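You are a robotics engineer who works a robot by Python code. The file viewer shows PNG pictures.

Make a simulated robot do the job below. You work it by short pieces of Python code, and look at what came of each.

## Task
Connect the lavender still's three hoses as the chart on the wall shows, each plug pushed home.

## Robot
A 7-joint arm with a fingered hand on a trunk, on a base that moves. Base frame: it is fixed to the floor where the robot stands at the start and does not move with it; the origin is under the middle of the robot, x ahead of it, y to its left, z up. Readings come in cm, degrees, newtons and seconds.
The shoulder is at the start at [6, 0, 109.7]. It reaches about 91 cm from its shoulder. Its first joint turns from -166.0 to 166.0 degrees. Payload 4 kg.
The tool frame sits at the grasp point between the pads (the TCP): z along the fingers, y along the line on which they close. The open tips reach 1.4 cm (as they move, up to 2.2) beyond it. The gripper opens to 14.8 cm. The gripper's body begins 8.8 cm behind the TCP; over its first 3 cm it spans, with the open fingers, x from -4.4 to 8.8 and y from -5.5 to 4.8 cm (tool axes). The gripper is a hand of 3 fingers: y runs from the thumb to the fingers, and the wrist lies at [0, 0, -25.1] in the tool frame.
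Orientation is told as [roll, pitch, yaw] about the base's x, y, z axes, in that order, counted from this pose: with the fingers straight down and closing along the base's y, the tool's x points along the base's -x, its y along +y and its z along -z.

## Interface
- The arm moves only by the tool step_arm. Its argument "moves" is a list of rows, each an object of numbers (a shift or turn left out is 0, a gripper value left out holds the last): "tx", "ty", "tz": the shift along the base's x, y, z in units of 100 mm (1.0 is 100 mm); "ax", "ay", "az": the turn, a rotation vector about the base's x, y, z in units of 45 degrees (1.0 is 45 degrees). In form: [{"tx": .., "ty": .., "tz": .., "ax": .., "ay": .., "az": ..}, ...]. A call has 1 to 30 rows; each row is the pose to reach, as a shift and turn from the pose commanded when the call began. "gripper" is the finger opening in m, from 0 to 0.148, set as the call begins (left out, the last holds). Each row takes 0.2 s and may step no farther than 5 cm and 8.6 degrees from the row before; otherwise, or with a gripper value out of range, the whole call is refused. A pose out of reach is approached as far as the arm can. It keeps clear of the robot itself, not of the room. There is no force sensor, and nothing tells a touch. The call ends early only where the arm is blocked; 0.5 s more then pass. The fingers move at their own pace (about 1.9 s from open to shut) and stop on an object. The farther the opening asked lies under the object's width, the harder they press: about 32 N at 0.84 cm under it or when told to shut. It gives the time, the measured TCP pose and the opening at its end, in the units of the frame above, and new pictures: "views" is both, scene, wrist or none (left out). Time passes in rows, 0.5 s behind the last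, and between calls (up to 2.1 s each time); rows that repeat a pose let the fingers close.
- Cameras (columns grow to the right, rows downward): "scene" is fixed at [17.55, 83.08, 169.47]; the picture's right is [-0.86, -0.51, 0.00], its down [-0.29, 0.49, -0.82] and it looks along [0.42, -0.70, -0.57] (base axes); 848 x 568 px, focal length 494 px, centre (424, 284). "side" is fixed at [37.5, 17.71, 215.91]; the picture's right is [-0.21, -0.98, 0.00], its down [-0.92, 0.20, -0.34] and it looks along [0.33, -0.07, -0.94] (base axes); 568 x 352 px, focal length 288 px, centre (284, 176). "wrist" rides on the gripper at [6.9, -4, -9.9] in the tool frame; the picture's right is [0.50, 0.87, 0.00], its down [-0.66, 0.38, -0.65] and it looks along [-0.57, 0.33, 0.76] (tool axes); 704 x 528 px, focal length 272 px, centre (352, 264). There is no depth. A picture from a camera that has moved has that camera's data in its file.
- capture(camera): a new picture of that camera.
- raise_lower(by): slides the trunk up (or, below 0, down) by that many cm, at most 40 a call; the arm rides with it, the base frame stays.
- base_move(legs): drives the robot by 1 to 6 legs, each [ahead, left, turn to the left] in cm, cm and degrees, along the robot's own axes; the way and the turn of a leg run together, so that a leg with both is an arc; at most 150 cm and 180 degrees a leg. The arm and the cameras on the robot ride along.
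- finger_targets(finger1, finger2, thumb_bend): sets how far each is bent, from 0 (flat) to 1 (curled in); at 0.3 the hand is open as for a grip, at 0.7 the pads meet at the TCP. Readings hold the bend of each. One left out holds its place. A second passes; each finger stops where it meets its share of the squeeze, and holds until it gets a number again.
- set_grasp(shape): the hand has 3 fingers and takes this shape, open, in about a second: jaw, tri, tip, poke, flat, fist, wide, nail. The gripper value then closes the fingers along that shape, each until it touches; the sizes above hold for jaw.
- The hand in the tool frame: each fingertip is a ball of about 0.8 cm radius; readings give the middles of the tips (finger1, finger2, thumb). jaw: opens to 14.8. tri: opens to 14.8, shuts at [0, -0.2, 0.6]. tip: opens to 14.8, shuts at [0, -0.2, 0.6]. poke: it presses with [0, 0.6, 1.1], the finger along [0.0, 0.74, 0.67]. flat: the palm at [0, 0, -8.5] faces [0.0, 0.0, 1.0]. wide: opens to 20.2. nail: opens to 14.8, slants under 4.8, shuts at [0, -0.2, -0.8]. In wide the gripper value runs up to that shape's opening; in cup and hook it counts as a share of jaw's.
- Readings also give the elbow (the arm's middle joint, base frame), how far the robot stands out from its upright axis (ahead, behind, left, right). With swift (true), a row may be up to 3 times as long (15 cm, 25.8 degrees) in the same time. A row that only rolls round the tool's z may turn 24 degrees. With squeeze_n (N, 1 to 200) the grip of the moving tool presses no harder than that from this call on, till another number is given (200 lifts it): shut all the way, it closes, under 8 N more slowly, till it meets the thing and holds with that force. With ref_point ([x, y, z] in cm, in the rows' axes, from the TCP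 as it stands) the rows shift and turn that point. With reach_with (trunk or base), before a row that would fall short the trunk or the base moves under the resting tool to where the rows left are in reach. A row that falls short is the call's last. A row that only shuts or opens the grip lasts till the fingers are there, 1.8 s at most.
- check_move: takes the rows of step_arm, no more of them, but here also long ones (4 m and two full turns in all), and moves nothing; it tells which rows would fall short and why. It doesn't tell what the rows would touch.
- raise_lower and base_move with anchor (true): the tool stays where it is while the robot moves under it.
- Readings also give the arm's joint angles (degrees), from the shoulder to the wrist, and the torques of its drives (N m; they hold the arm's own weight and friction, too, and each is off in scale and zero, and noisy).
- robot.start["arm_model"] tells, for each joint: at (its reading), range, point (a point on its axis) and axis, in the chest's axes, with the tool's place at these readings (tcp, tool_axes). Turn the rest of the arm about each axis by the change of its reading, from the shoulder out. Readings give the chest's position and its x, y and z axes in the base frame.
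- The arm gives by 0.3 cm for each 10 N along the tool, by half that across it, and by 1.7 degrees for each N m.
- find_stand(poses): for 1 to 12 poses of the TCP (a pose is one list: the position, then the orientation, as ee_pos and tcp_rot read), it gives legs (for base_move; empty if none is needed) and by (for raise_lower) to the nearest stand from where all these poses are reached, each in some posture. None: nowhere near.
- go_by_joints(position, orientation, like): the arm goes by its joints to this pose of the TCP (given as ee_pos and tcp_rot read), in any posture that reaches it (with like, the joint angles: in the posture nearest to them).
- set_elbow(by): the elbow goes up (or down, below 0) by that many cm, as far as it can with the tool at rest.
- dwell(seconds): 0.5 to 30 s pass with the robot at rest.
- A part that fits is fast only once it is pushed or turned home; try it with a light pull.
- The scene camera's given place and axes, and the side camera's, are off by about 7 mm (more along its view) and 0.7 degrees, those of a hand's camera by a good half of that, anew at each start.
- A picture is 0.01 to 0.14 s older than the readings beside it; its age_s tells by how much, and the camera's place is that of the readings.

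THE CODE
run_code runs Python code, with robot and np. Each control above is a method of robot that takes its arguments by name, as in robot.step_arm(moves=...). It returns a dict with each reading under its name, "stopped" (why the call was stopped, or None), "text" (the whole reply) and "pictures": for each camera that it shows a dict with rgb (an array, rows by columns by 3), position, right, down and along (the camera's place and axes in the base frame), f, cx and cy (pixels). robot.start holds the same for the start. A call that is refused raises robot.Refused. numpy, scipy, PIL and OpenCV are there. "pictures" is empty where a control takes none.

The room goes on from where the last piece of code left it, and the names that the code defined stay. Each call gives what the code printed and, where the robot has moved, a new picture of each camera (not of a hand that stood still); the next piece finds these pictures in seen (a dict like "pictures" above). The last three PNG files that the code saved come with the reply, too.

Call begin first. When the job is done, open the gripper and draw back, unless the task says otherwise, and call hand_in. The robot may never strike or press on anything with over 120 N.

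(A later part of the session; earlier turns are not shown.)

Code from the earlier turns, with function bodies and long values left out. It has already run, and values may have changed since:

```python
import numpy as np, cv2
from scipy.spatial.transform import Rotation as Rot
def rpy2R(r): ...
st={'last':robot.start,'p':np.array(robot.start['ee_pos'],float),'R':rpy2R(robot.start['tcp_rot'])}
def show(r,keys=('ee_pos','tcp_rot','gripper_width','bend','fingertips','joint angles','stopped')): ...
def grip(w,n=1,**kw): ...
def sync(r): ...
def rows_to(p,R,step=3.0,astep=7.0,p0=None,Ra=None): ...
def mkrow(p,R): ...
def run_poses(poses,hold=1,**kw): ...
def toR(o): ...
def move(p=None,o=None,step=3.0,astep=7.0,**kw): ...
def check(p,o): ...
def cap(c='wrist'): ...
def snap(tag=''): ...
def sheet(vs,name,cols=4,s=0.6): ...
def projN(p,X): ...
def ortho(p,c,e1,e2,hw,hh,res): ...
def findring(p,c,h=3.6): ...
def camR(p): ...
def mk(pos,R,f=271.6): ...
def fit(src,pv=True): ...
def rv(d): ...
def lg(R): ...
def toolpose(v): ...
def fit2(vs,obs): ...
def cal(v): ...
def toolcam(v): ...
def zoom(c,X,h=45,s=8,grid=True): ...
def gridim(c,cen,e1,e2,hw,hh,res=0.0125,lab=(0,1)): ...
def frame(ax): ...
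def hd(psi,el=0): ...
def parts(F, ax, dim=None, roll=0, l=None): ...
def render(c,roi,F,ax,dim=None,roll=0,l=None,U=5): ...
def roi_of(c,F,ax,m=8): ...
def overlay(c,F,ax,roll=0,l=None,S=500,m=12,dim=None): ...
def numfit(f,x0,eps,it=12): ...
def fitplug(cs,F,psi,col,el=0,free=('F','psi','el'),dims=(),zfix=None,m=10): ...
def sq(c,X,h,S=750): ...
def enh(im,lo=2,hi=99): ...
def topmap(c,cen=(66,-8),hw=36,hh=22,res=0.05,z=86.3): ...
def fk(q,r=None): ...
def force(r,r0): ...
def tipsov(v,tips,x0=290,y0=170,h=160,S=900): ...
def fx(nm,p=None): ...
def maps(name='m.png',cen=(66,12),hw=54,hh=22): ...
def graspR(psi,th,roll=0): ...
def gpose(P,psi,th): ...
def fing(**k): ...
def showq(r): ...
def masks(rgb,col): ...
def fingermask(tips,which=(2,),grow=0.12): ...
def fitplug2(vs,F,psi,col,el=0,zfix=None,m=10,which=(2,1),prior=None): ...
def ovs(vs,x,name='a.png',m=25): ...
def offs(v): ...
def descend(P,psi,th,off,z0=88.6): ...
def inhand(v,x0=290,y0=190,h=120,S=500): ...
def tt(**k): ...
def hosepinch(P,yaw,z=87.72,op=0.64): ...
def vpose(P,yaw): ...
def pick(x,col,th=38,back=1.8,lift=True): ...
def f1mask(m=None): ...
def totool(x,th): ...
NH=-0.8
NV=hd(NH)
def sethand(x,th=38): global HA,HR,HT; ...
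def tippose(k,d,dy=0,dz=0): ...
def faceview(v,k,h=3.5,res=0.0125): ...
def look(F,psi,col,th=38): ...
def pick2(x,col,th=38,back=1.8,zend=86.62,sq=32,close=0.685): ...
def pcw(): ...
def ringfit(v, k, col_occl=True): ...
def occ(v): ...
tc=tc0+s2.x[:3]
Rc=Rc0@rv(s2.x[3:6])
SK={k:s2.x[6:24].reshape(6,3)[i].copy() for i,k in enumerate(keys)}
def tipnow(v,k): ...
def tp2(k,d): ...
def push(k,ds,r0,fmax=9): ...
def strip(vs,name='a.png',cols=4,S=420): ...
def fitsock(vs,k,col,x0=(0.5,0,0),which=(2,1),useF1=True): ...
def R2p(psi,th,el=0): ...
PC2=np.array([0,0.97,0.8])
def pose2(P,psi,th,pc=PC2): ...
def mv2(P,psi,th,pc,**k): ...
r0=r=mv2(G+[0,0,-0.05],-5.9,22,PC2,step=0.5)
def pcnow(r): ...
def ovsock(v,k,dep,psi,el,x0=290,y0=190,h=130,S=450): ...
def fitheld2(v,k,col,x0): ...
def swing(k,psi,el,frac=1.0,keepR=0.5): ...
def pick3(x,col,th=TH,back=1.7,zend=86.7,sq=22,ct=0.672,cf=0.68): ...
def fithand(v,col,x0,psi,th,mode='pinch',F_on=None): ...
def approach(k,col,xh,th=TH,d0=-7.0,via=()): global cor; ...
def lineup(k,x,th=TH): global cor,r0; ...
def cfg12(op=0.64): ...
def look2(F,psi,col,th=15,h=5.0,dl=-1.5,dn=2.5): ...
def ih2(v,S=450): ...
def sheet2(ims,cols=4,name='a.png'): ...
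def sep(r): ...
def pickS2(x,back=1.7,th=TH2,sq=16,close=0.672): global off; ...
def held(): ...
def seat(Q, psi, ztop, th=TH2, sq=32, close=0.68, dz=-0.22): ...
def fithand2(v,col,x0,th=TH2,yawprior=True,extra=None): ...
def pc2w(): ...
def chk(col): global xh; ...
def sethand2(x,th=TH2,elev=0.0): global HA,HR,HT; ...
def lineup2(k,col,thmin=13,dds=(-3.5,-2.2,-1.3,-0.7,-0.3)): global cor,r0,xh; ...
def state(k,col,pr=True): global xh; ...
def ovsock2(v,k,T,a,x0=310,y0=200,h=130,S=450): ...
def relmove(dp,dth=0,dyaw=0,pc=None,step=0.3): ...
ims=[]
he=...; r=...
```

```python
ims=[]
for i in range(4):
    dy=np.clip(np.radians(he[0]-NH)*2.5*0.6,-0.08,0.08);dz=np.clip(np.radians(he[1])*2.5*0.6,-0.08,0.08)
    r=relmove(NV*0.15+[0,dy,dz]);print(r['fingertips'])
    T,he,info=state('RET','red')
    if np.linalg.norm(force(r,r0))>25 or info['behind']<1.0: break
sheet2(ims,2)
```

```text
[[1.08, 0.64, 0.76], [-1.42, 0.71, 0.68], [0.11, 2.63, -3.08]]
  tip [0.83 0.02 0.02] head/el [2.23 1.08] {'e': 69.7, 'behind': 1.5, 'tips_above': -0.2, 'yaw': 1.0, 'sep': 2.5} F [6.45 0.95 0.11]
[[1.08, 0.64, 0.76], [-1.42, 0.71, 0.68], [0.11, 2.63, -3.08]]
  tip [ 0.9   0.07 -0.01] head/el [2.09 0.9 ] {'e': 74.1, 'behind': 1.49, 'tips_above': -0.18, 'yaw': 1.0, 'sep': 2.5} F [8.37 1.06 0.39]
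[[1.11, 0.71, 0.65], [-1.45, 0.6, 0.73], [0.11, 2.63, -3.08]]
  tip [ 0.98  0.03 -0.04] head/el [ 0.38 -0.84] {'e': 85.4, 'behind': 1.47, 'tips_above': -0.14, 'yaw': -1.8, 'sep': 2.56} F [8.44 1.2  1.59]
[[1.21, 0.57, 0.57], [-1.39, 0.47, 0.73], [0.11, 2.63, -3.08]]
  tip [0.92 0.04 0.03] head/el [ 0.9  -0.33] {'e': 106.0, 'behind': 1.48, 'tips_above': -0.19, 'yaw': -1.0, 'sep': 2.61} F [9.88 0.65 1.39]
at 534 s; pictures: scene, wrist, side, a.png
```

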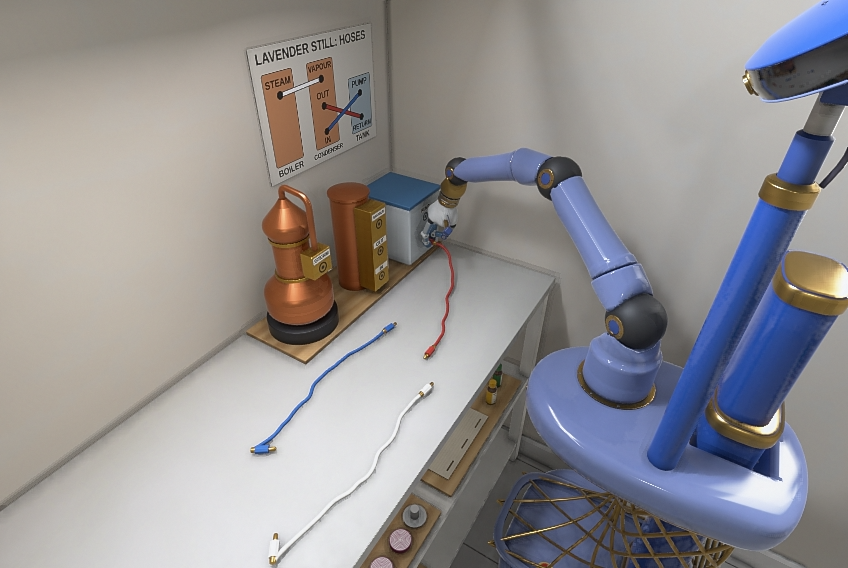

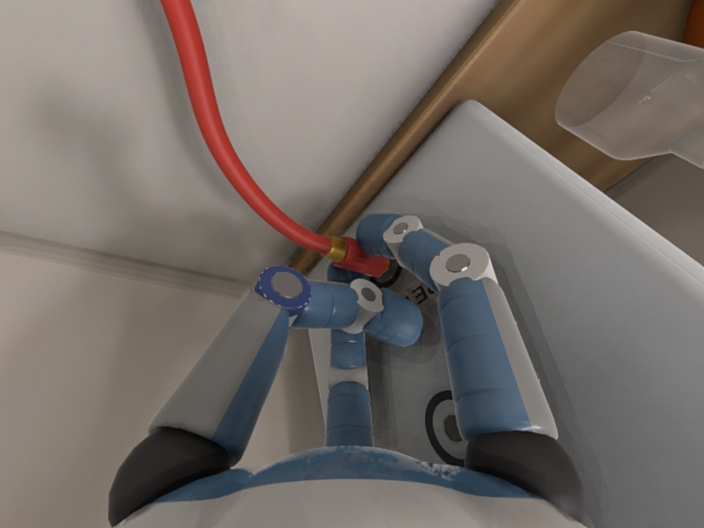

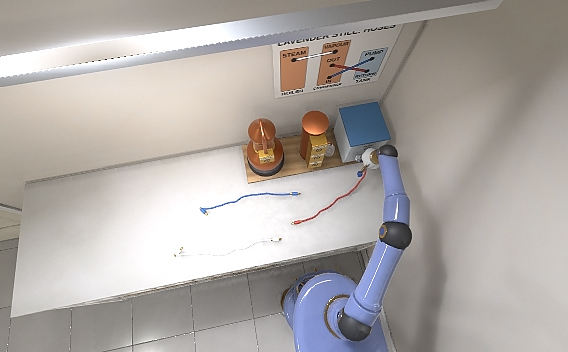

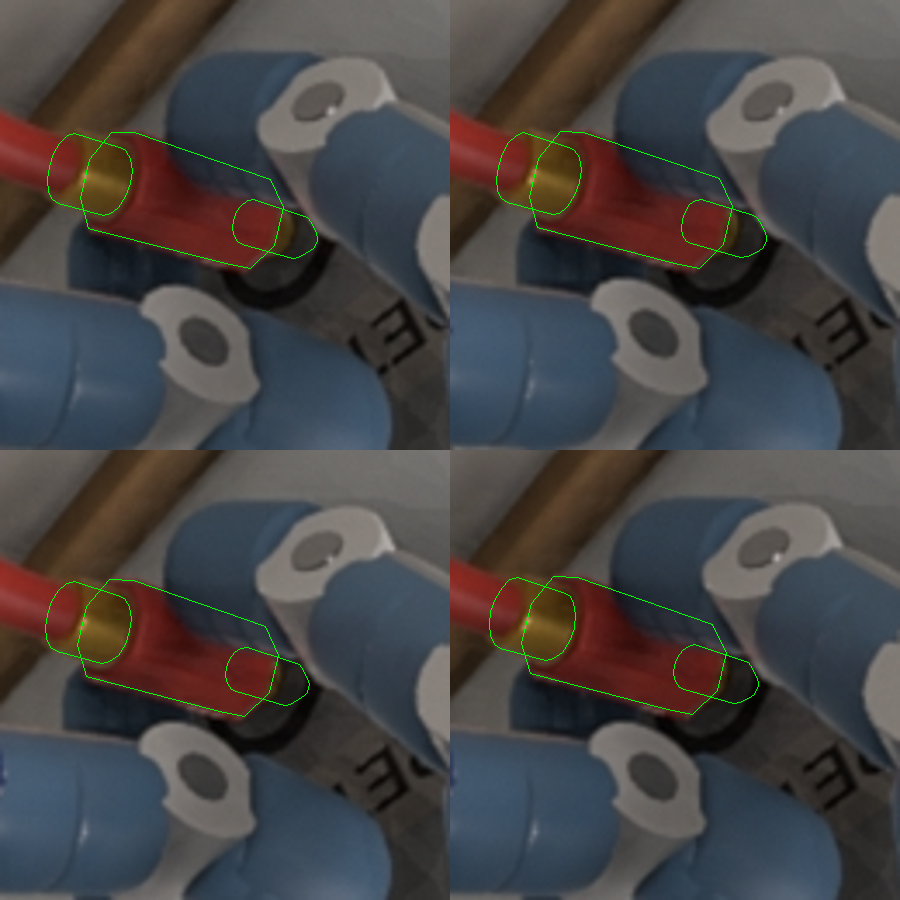

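```python
ims=[]
r=relmove([0,0,0],dth=7);print(r['tcp_rot'],r['fingertips'])
T,he,info=state('RET','red')
for i in range(4):
    dy=np.clip(np.radians(he[0]-NH)*2.5*0.4,-0.05,0.05);dz=np.clip(np.radians(he[1])*2.5*0.4,-0.05,0.05)
    r=relmove(NV*0.15+[0,dy,dz]);print(r['fingertips'],r['ee_pos'],st['p'])
    T,he,info=state('RET','red')
    if np.linalg.norm(force(r,r0))>20 or info['behind']<1.0: break
sheet2(ims,3)
```

```text
[24.6, -2.5, -83.8] [[1.32, 0.54, 0.82], [-1.22, 0.33, 0.76], [0.11, 2.63, -3.08]]
  tip [0.91 0.13 0.12] head/el [-0.8   2.86] {'e': 66.9, 'behind': 1.48, 'tips_above': -0.21, 'yaw': -4.9, 'sep': 2.55} F [ 6.55  2.21 -2.54]
[[1.26, 0.45, 0.6], [-1.44, 0.4, 0.59], [0.11, 2.63, -3.08]] [79.93, -28.81, 92.85] [ 80.17 -28.69  92.88]
  tip [1.   0.31 0.04] head/el [1.71 0.32] {'e': 93.6, 'behind': 1.48, 'tips_above': -0.19, 'yaw': -1.1, 'sep': 2.7} F [ 6.32  0.23 -0.76]
[[1.27, 0.47, 0.72], [-1.24, 0.4, 0.71], [0.11, 2.63, -3.08]] [79.83, -28.9, 92.77] [ 80.32 -28.65  92.88]
  tip [0.91 0.29 0.05] head/el [0.82 0.93] {'e': 77.2, 'behind': 1.4, 'tips_above': -0.3, 'yaw': -1.6, 'sep': 2.51} F [ 9.57  0.42 -0.77]
[[1.27, 0.47, 0.72], [-1.24, 0.4, 0.71], [0.11, 2.63, -3.08]] [79.97, -28.88, 92.79] [ 80.47 -28.62  92.9 ]
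  tip [0.93 0.22 0.19] head/el [0.97 1.58] {'e': 84.1, 'behind': 1.37, 'tips_above': -0.28, 'yaw': -1.6, 'sep': 2.51} F [13.1   0.25 -1.46]
[[1.17, 0.44, 0.57], [-1.38, 0.25, 0.64], [0.11, 2.63, -3.08]] [80.09, -28.88, 92.92] [ 80.62 -28.59  92.93]
  tip [1.18 0.13 0.08] head/el [0.98 2.57] {'e': 62.3, 'behind': 1.57, 'tips_above': -0.05, 'yaw': -3.6, 'sep': 2.56} F [13.45  0.14 -0.48]
at 538 s; pictures: scene, wrist, side, a.png
```

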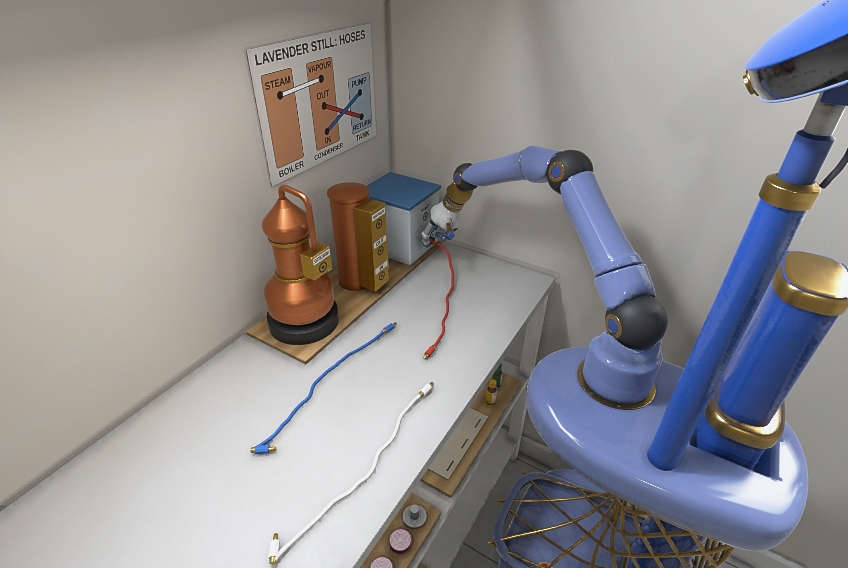

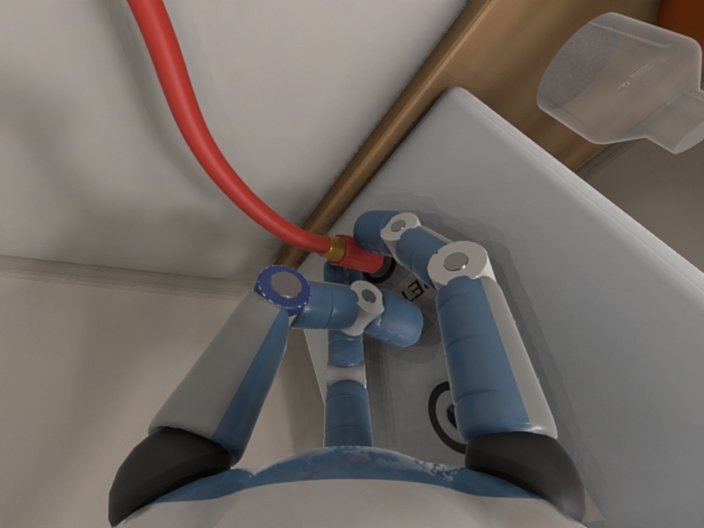

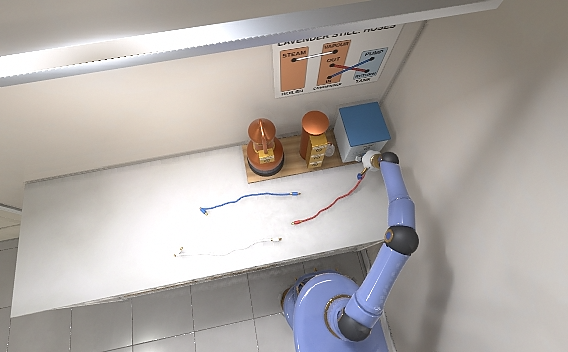

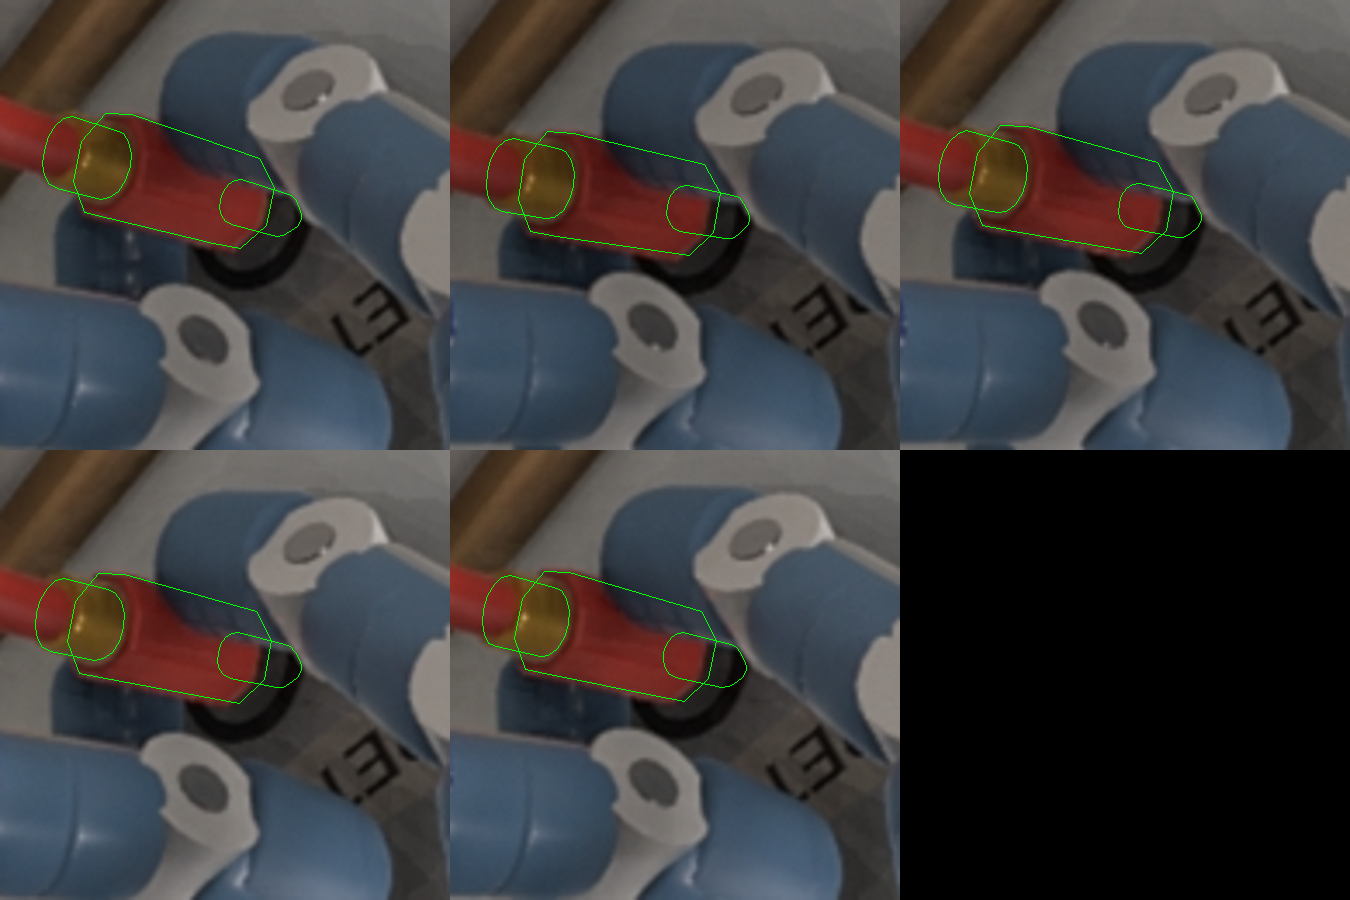

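```python
ims=[]
for i in range(2):
    r=relmove(NV*0.12+[0,-0.04,0]);print(r['fingertips'],r['ee_pos'],st['p'],r['tcp_rot'])
    T,he,info=state('RET','red')
    if np.linalg.norm(force(r,r0))>22: break
r=relmove(-NV*0.5+[0,-0.05,0]);print(r['fingertips'],r['ee_pos'],st['p'],r['tcp_rot'])
T,he,info=state('RET','red')
sheet2(ims,3)
```

```text
[[1.17, 0.44, 0.57], [-1.38, 0.25, 0.64], [0.11, 2.63, -3.08]] [80.14, -28.87, 92.88] [ 80.74 -28.63  92.93] [24.3, -2.5, -83.8]
  tip [1.25 0.07 0.14] head/el [1.12 3.44] {'e': 69.9, 'behind': 1.52, 'tips_above': -0.05, 'yaw': -3.6, 'sep': 2.56} F [13.91  0.49 -0.37]
[[1.36, 0.46, 0.82], [-1.32, 0.2, 0.68], [-0.07, 2.58, -3.25]] [80.39, -28.82, 92.95] [ 80.86 -28.67  92.93] [24.3, -2.5, -83.8]
  tip [0.9  0.16 0.07] head/el [-1.8   0.66] {'e': 79.6, 'behind': 0.98, 'tips_above': -0.26, 'yaw': -6.2, 'sep': 2.7} F [10.71  1.66 -1.02]
[[1.01, 0.89, 0.82], [-1.35, 0.52, 0.76], [-0.03, 2.59, -3.07]] [80.1, -28.76, 92.83] [ 80.36 -28.72  92.93] [24.4, -2.6, -83.7]
  tip [1.07 0.06 0.04] head/el [-3.52  0.55] {'e': 81.1, 'behind': 1.02, 'tips_above': -0.16, 'yaw': -8.9, 'sep': 2.39} F [10.15 -0.4  -2.48]
at 540 s; pictures: scene, wrist, side, a.png
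```

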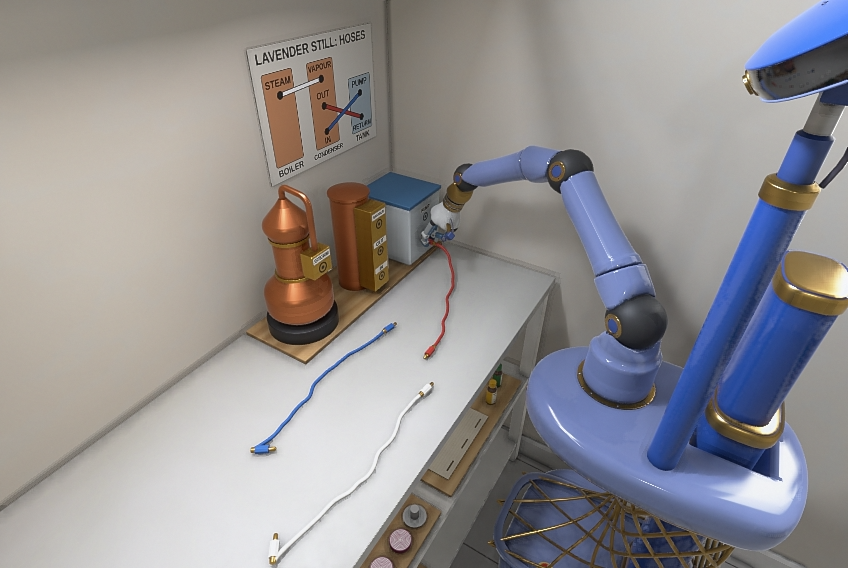

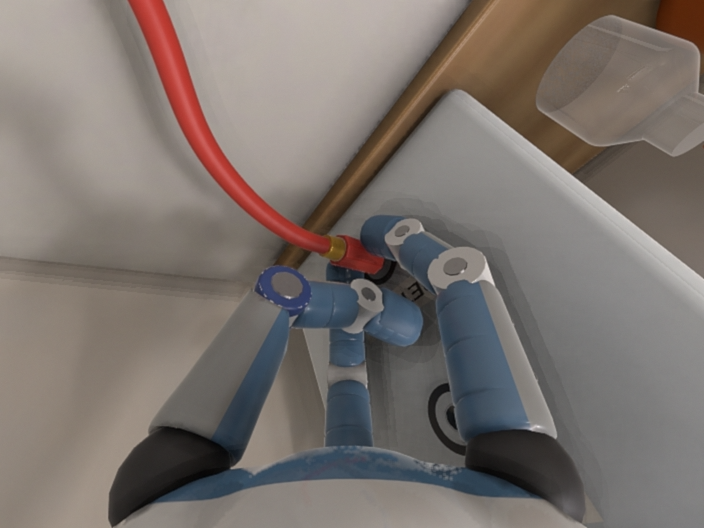

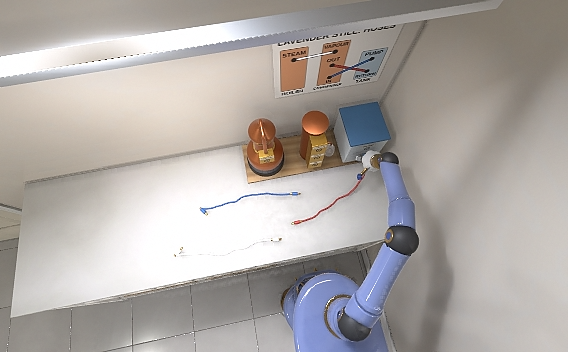

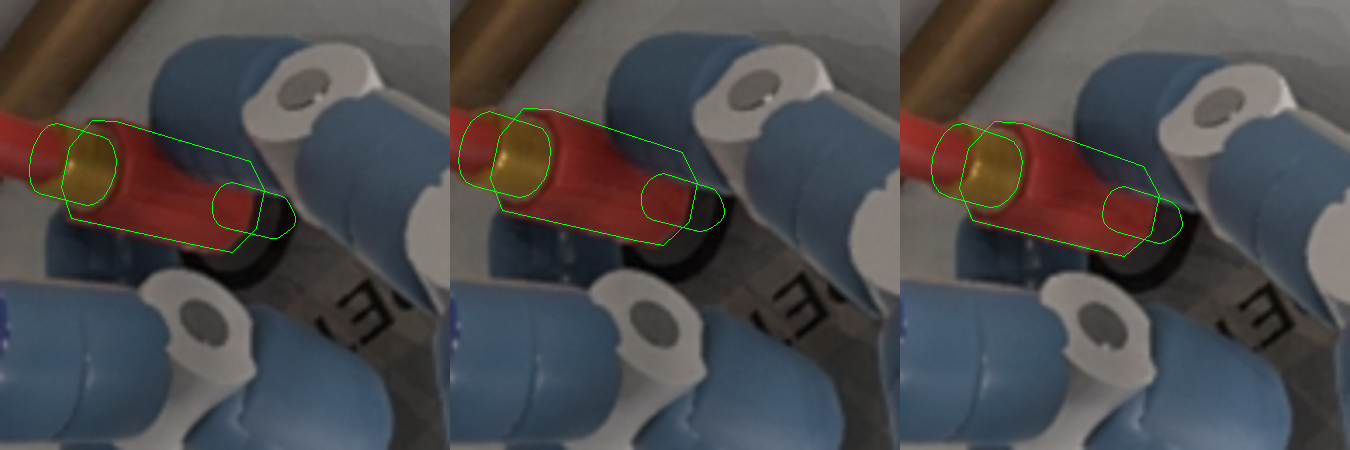

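```python
r=relmove(-NV*0.3);print(force(r,r0))
r=fing(finger1=0.645,finger2=0.645);print(r['fingertips'],force(r,r0))
r=relmove(-NV*0.6);r=fing(finger1=0.62,finger2=0.62)
r=move(st['p']-NV*1.0+[0,0,3.0],step=1);v1=snap()
# side view
cam_dir=Rc[:,2] if Rc.shape==(3,3) else None
print(tc,Rc)
sheet2([inhand(v1,260,120,200,700),sq(fx('scene'),SK['RET']-NV*2,20,700)],2)
```

```text
[ 7.74 -0.08 -1.05]
[[1.3, 1.11, 0.79], [-1.61, 0.73, 0.84], [-0.03, 2.59, -3.07]] [ 1.94  0.92 -2.92]
[  7.29  -4.1  -10.2 ] [[ 0.5  -0.66 -0.56]
 [ 0.87  0.37  0.33]
 [-0.01 -0.65  0.76]]
at 546 s; pictures: scene, wrist, side, a.png
```

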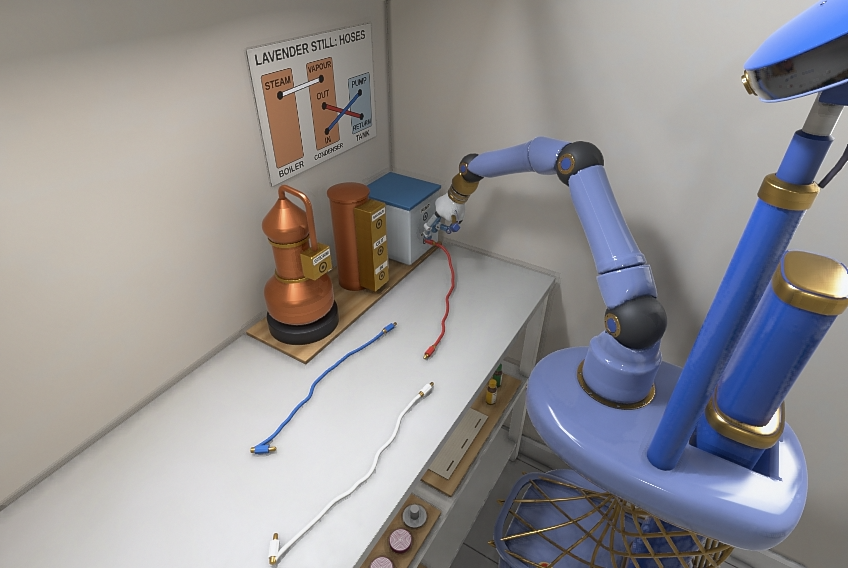

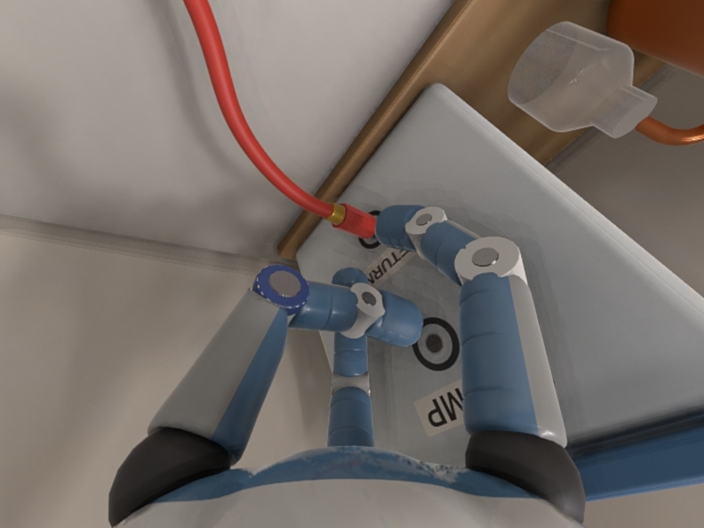

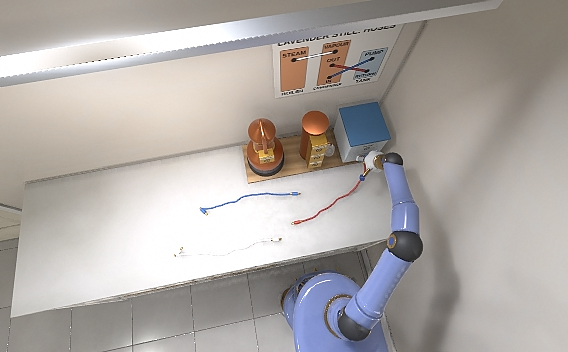

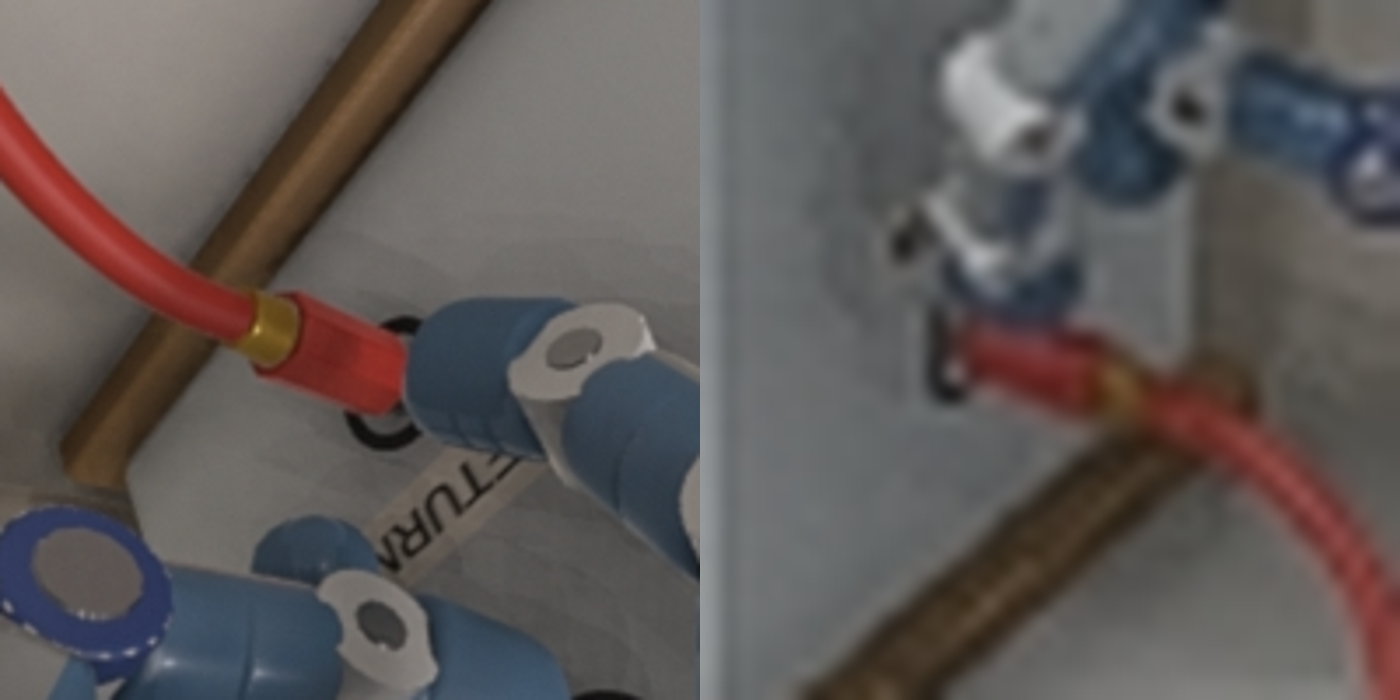

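```python
def viewpose(k,yaw,camoff,tilt=0):
    R=Rot.from_rotvec([0,-np.radians(tilt),0]).as_matrix()@rpy2R((0,0,yaw));C=SK[k]+np.array(camoff,float);p=C-R@tc
    c=mk(C,R@Rc);uv=projN(c,np.array([SK[k],SK[k]-NV*3.4]))
    return p,R,uv
for yaw in (-120,-135,-150):
    for co in ((-3.8,9,13),(-3.8,11,11),(-3.8,12,8)):
        p,R,uv=viewpose('RET',yaw,co)
        pts=np.array([[5.5,3.8,-5],[4.6,3.5,-1],[8.8,-2.6,-10],[8.8,-5.5,-10],[4.4,4.8,-10],[-4.4,4.8,-10],[0,3.7,-3]])
        print(yaw,co,p,uv.round().ravel(),(p+pts@R.T)[:,0].round(1))
```

```text
-120 (-3.8, 9, 13) [ 78.57 -28.32  95.36] [417. 234. 358. 234.] [84.6 83.9 80.7 78.2 84.9 80.5 81.8]
-120 (-3.8, 11, 11) [ 78.57 -26.32  93.36] [418. 283. 358. 283.] [84.6 83.9 80.7 78.2 84.9 80.5 81.8]
-120 (-3.8, 12, 8) [ 78.57 -25.32  90.36] [426. 338. 360. 339.] [84.6 83.9 80.7 78.2 84.9 80.5 81.8]
-135 (-3.8, 9, 13) [ 76.41 -28.01  95.36] [460. 214. 398. 228.] [83.  82.1 80.8 78.7 82.9 76.7 79. ]
-135 (-3.8, 11, 11) [ 76.41 -26.01  93.36] [472. 265. 409. 277.] [83.  82.1 80.8 78.7 82.9 76.7 79. ]
-135 (-3.8, 12, 8) [ 76.41 -25.01  90.36] [493. 321. 422. 332.] [83.  82.1 80.8 78.7 82.9 76.7 79. ]
-150 (-3.8, 9, 13) [ 74.4  -27.15  95.36] [505. 183. 439. 212.] [81.1 80.1 80.7 79.3 80.6 73.  76.3]
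-150 (-3.8, 11, 11) [ 74.4  -25.15  93.36] [530. 233. 461. 260.] [81.1 80.1 80.7 79.3 80.6 73.  76.3]
-150 (-3.8, 12, 8) [ 74.4  -24.15  90.36] [568. 290. 487. 315.] [81.1 80.1 80.7 79.3 80.6 73.  76.3]
at 546 s; pictures: none, as the robot has not moved
```

```python
r=move(st['p']-NV*5+[0,0,1],step=2)
p,R,uv=viewpose('RET',-152,(-3.6,9,13.5));print(check(p,R))
r=move(p-NV*2,R,step=2);r=move(p,R,step=1);v2=snap()
def gapview(v,k,S=700,h=100):
    c=cal(v);uv=projN(c,np.array([SK[k]-NV*1.2]))[0];return inhand(v,int(uv[0]-h/2),int(uv[1]-h/2),h,S),(int(uv[0]-h/2),int(uv[1]-h/2))
x,e,sd=fitsock([v2],'RET','red',(1.2,0,0),which=(0,1),useF1=False);print(x,e,sd)
im,o=gapview(v2,'RET')
b=ovsock(v2,'RET',x[0],x[1],x[2],o[0],o[1],100,700)
sheet2([im,b],2)
```

```text
every row is in reach
fingertips at the last pose, as now bent (base frame): [[76.7, -27.1, 95.2], [73.1, -28.9, 95.3], [75.6, -29.3, 98.9]]
[ 0.97 -4.79 -1.41  0.04 -0.02] 50.27763251334381 [0.03 1.31 1.91 0.02 0.02]
at 550 s; pictures: scene, wrist, side, a.png
```

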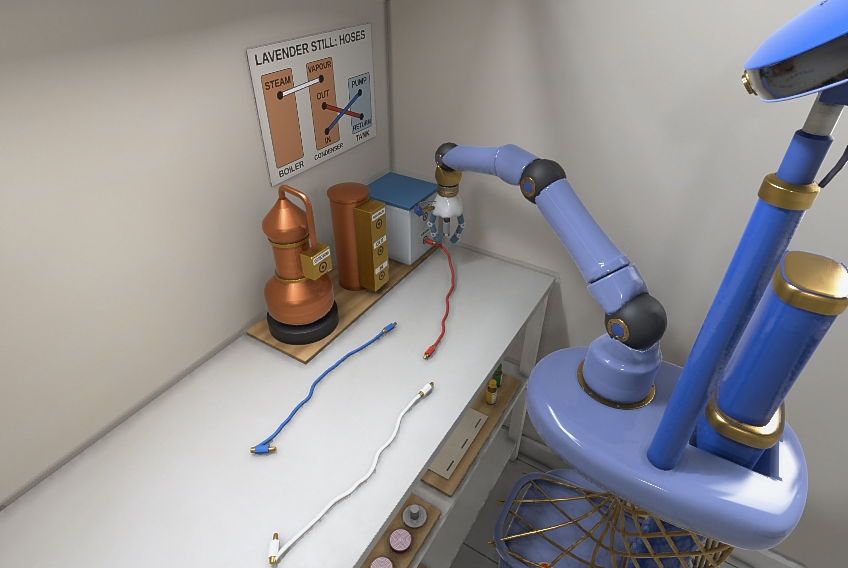

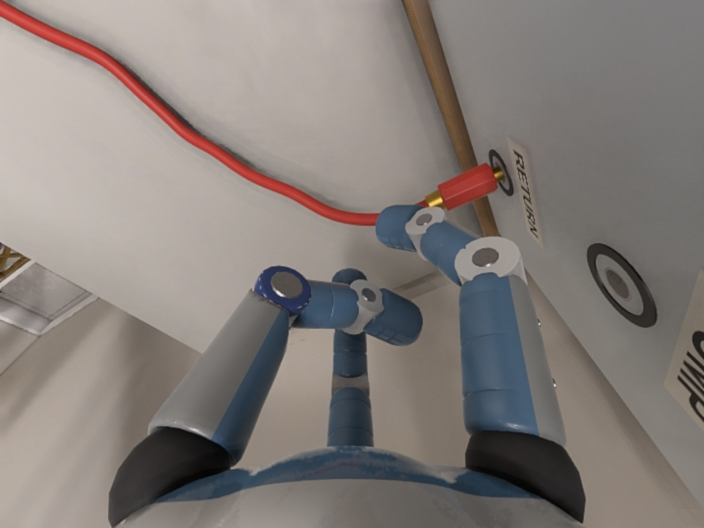

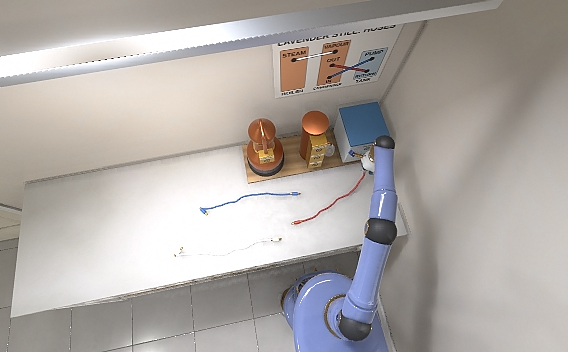

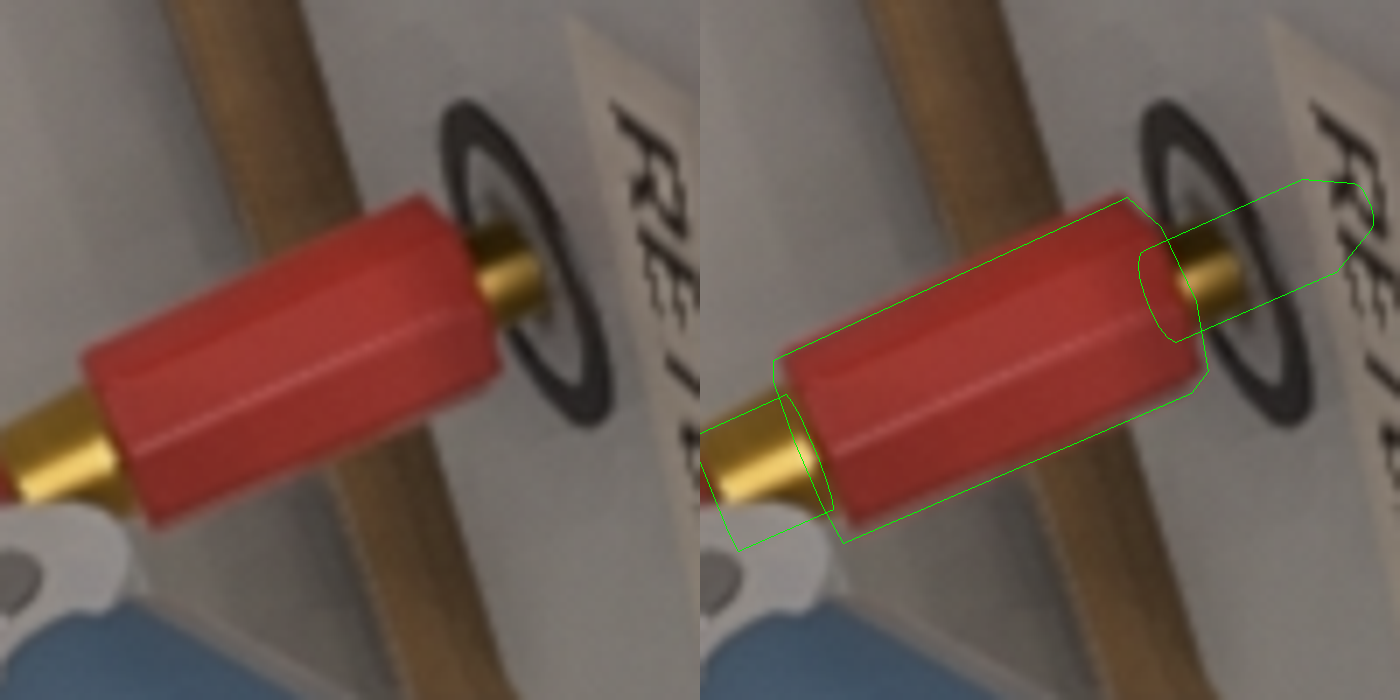

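```python
r=move(st['p']-NV*2+[0,0,1],step=2)
P=SK['RET']-NV*4.0
r=move(*pose2(P+[0,0,4]-NV*1,NH,25),step=2,astep=7)
r=fing(finger1=0.63,finger2=0.63)
r=move(*pose2(P+[0,0,1.8],NH,25),step=1);v=snap();off=offs(v);print(off)
r0=mv2(P+[0,0,0.8],NH,25,PC2,step=0.6)
r=mv2(P+[0,0,-0.2],NH,25,PC2,step=0.5);print(force(r,r0));va=snap()
robot.step_arm(moves=[{'tx':0}],squeeze_n=30)
r=fing(finger1=0.672,finger2=0.672);print(r['fingertips'],sep(r),force(r,r0));vb=snap()
def tipsw(v):
    c=cal(v);return np.array([c['tp']+c['tR']@np.array(t) for t in v['tips'][:2]])
print(tipsw(vb)-SK['RET'])
sheet2([inhand(q,290,180,150,600) for q in (va,vb)],2)
```

```text
[ 0.05 -0.04 -0.04]
[ 0.27 -0.16 -0.46]
[[1.26, 0.7, 0.63], [-1.21, 0.67, 0.64], [-0.03, 2.59, -3.07]] 2.47 [ 0.74 -0.55 -0.93]
[[-4.28  1.33 -0.24]
 [-4.35 -1.14 -0.26]]
at 559 s; pictures: scene, wrist, side, a.png
```

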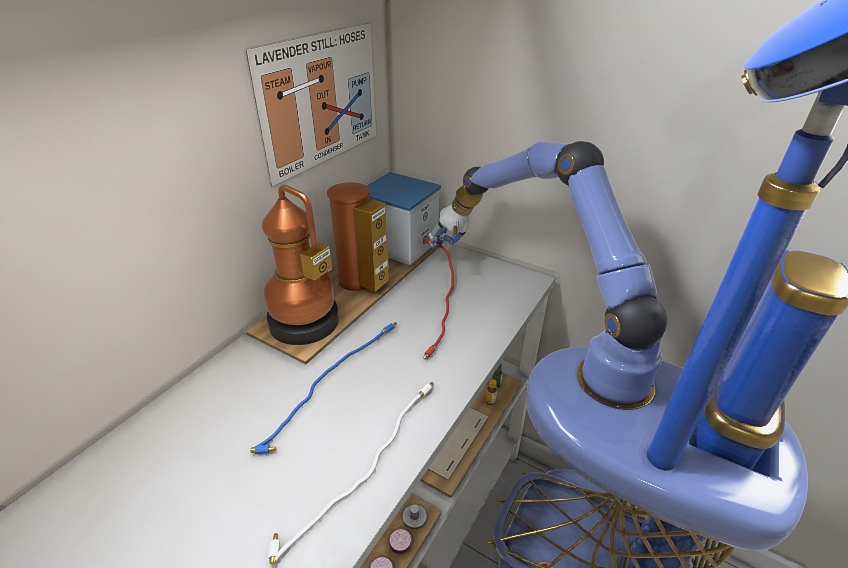

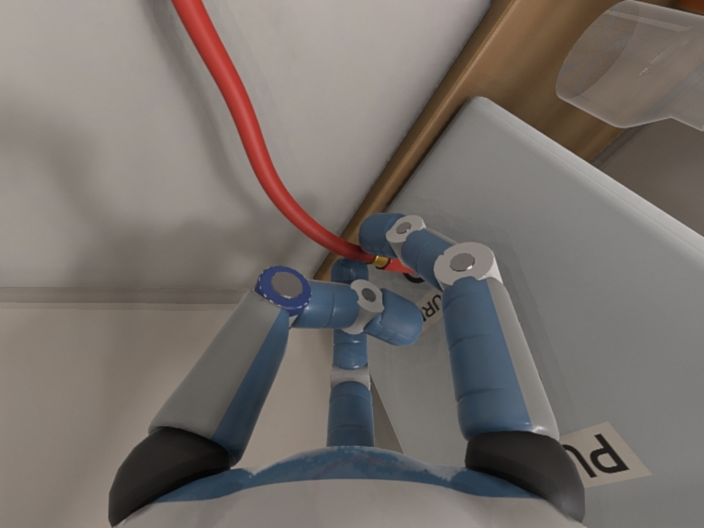

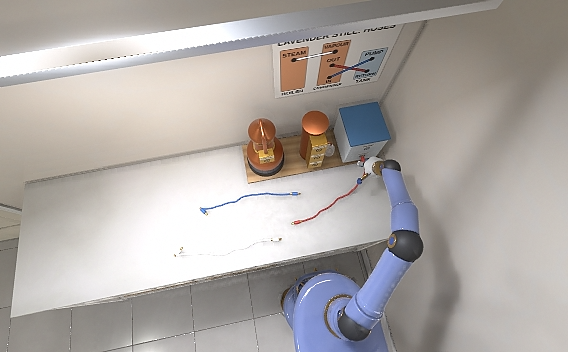

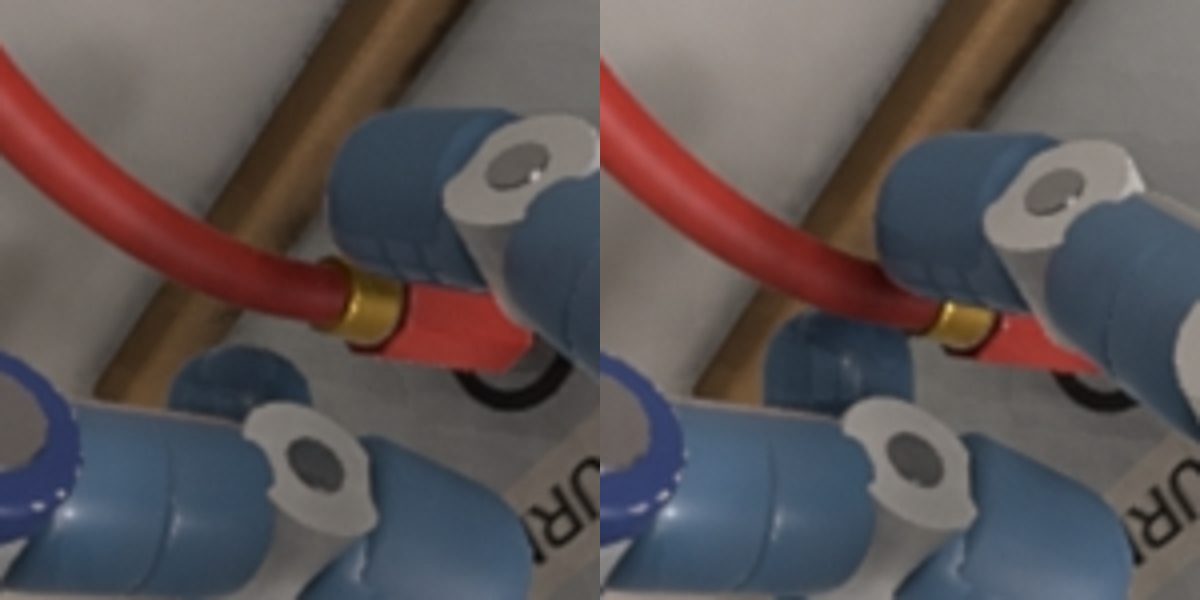

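```python
def axview(v,k,res=0.0125,L=(-5.5,1.5),H=2.0):
    c=cal(v);C=c['tp']+c['tR']@tc;M=SK[k]-NV*1.5;d=C-M;d=d-NV*(d@NV);d/=np.linalg.norm(d);u=np.cross(d,NV)
    im=np.ascontiguousarray(gridim(c,SK[k]+NV*(L[0]+L[1])/2,NV,u,(L[1]-L[0])/2,H,res))
    for t in np.arange(np.ceil(L[0]),L[1],1.0):
        x=int((t-L[0])/res);cv2.line(im,(x,0),(x,25),(255,255,0),1)
    ph=np.linspace(0,2*np.pi,40);l=np.cross([0,0,1],NV);Q=SK[k]+1.3*(np.cos(ph)[:,None]*l+np.sin(ph)[:,None]*np.array([0,0,1.]))
    s=((SK[k]-C)@d)/((Q-C)@d);W=C+(Q-C)*s[:,None]-SK[k]
    uv=np.stack([(W@NV-L[0])/res,(W@u+H)/res],1);cv2.polylines(im,[uv.round().astype(np.int32)],True,(0,255,255),1)
    return im
def spush(k,n,d=0.15,fmax=22,dmax=0.8,lat=True):
    vs=[]
    for i in range(n):
        r=move(st['p']+NV*d,step=0.3);F=force(r,r0);v=snap();vs.append(v);tw=tipsw(v)-SK[k];lag=(st['p']+off-cal(v)['tp'])@NV
        print(i,'tips',tw.mean(0),'sep',sep(r),'F',F,'lag %.2f'%lag,r['stopped'])
        if np.linalg.norm(F)>fmax or lag>dmax or r['stopped']: break
    return vs
r=move(st['p']+NV*0.35+[0,0,0.12],step=0.3)
r=fing(finger1=0.68,finger2=0.68);print(r['fingertips'],sep(r))
vs=[vb]+spush('RET',8)
sheet2([axview(q,'RET') for q in vs],3)
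```

```text
[[1.11, 0.45, 0.67], [-1.0, 0.58, 0.6], [-0.03, 2.59, -3.07]] 2.12
0 tips [-4.2   0.11 -0.13] sep 2.23 F [ 0.64 -0.04  0.65] lag 0.19 None
1 tips [-4.21  0.09 -0.08] sep 2.22 F [ 2.39 -0.76 -0.38] lag 0.18 None
2 tips [-4.11  0.07 -0.01] sep 2.22 F [ 4.23 -0.55 -1.06] lag 0.24 None
3 tips [-4.03  0.11 -0.09] sep 2.25 F [ 5.45 -0.24 -0.04] lag 0.28 None
4 tips [-3.39  0.14  0.05] sep 2.22 F [ 8.77 -1.23 -0.21] lag 0.36 None
5 tips [-3.43  0.2  -0.01] sep 2.31 F [ 8.76 -0.8   1.38] lag 0.43 None
6 tips [-3.55  0.11 -0.12] sep 2.33 F [ 3.88 -0.6  -1.59] lag 0.16 None
7 tips [-3.52  0.1  -0.18] sep 2.22 F [ 9.28 -0.64 -0.1 ] lag 0.49 None
at 566 s; pictures: scene, wrist, side, a.png
```

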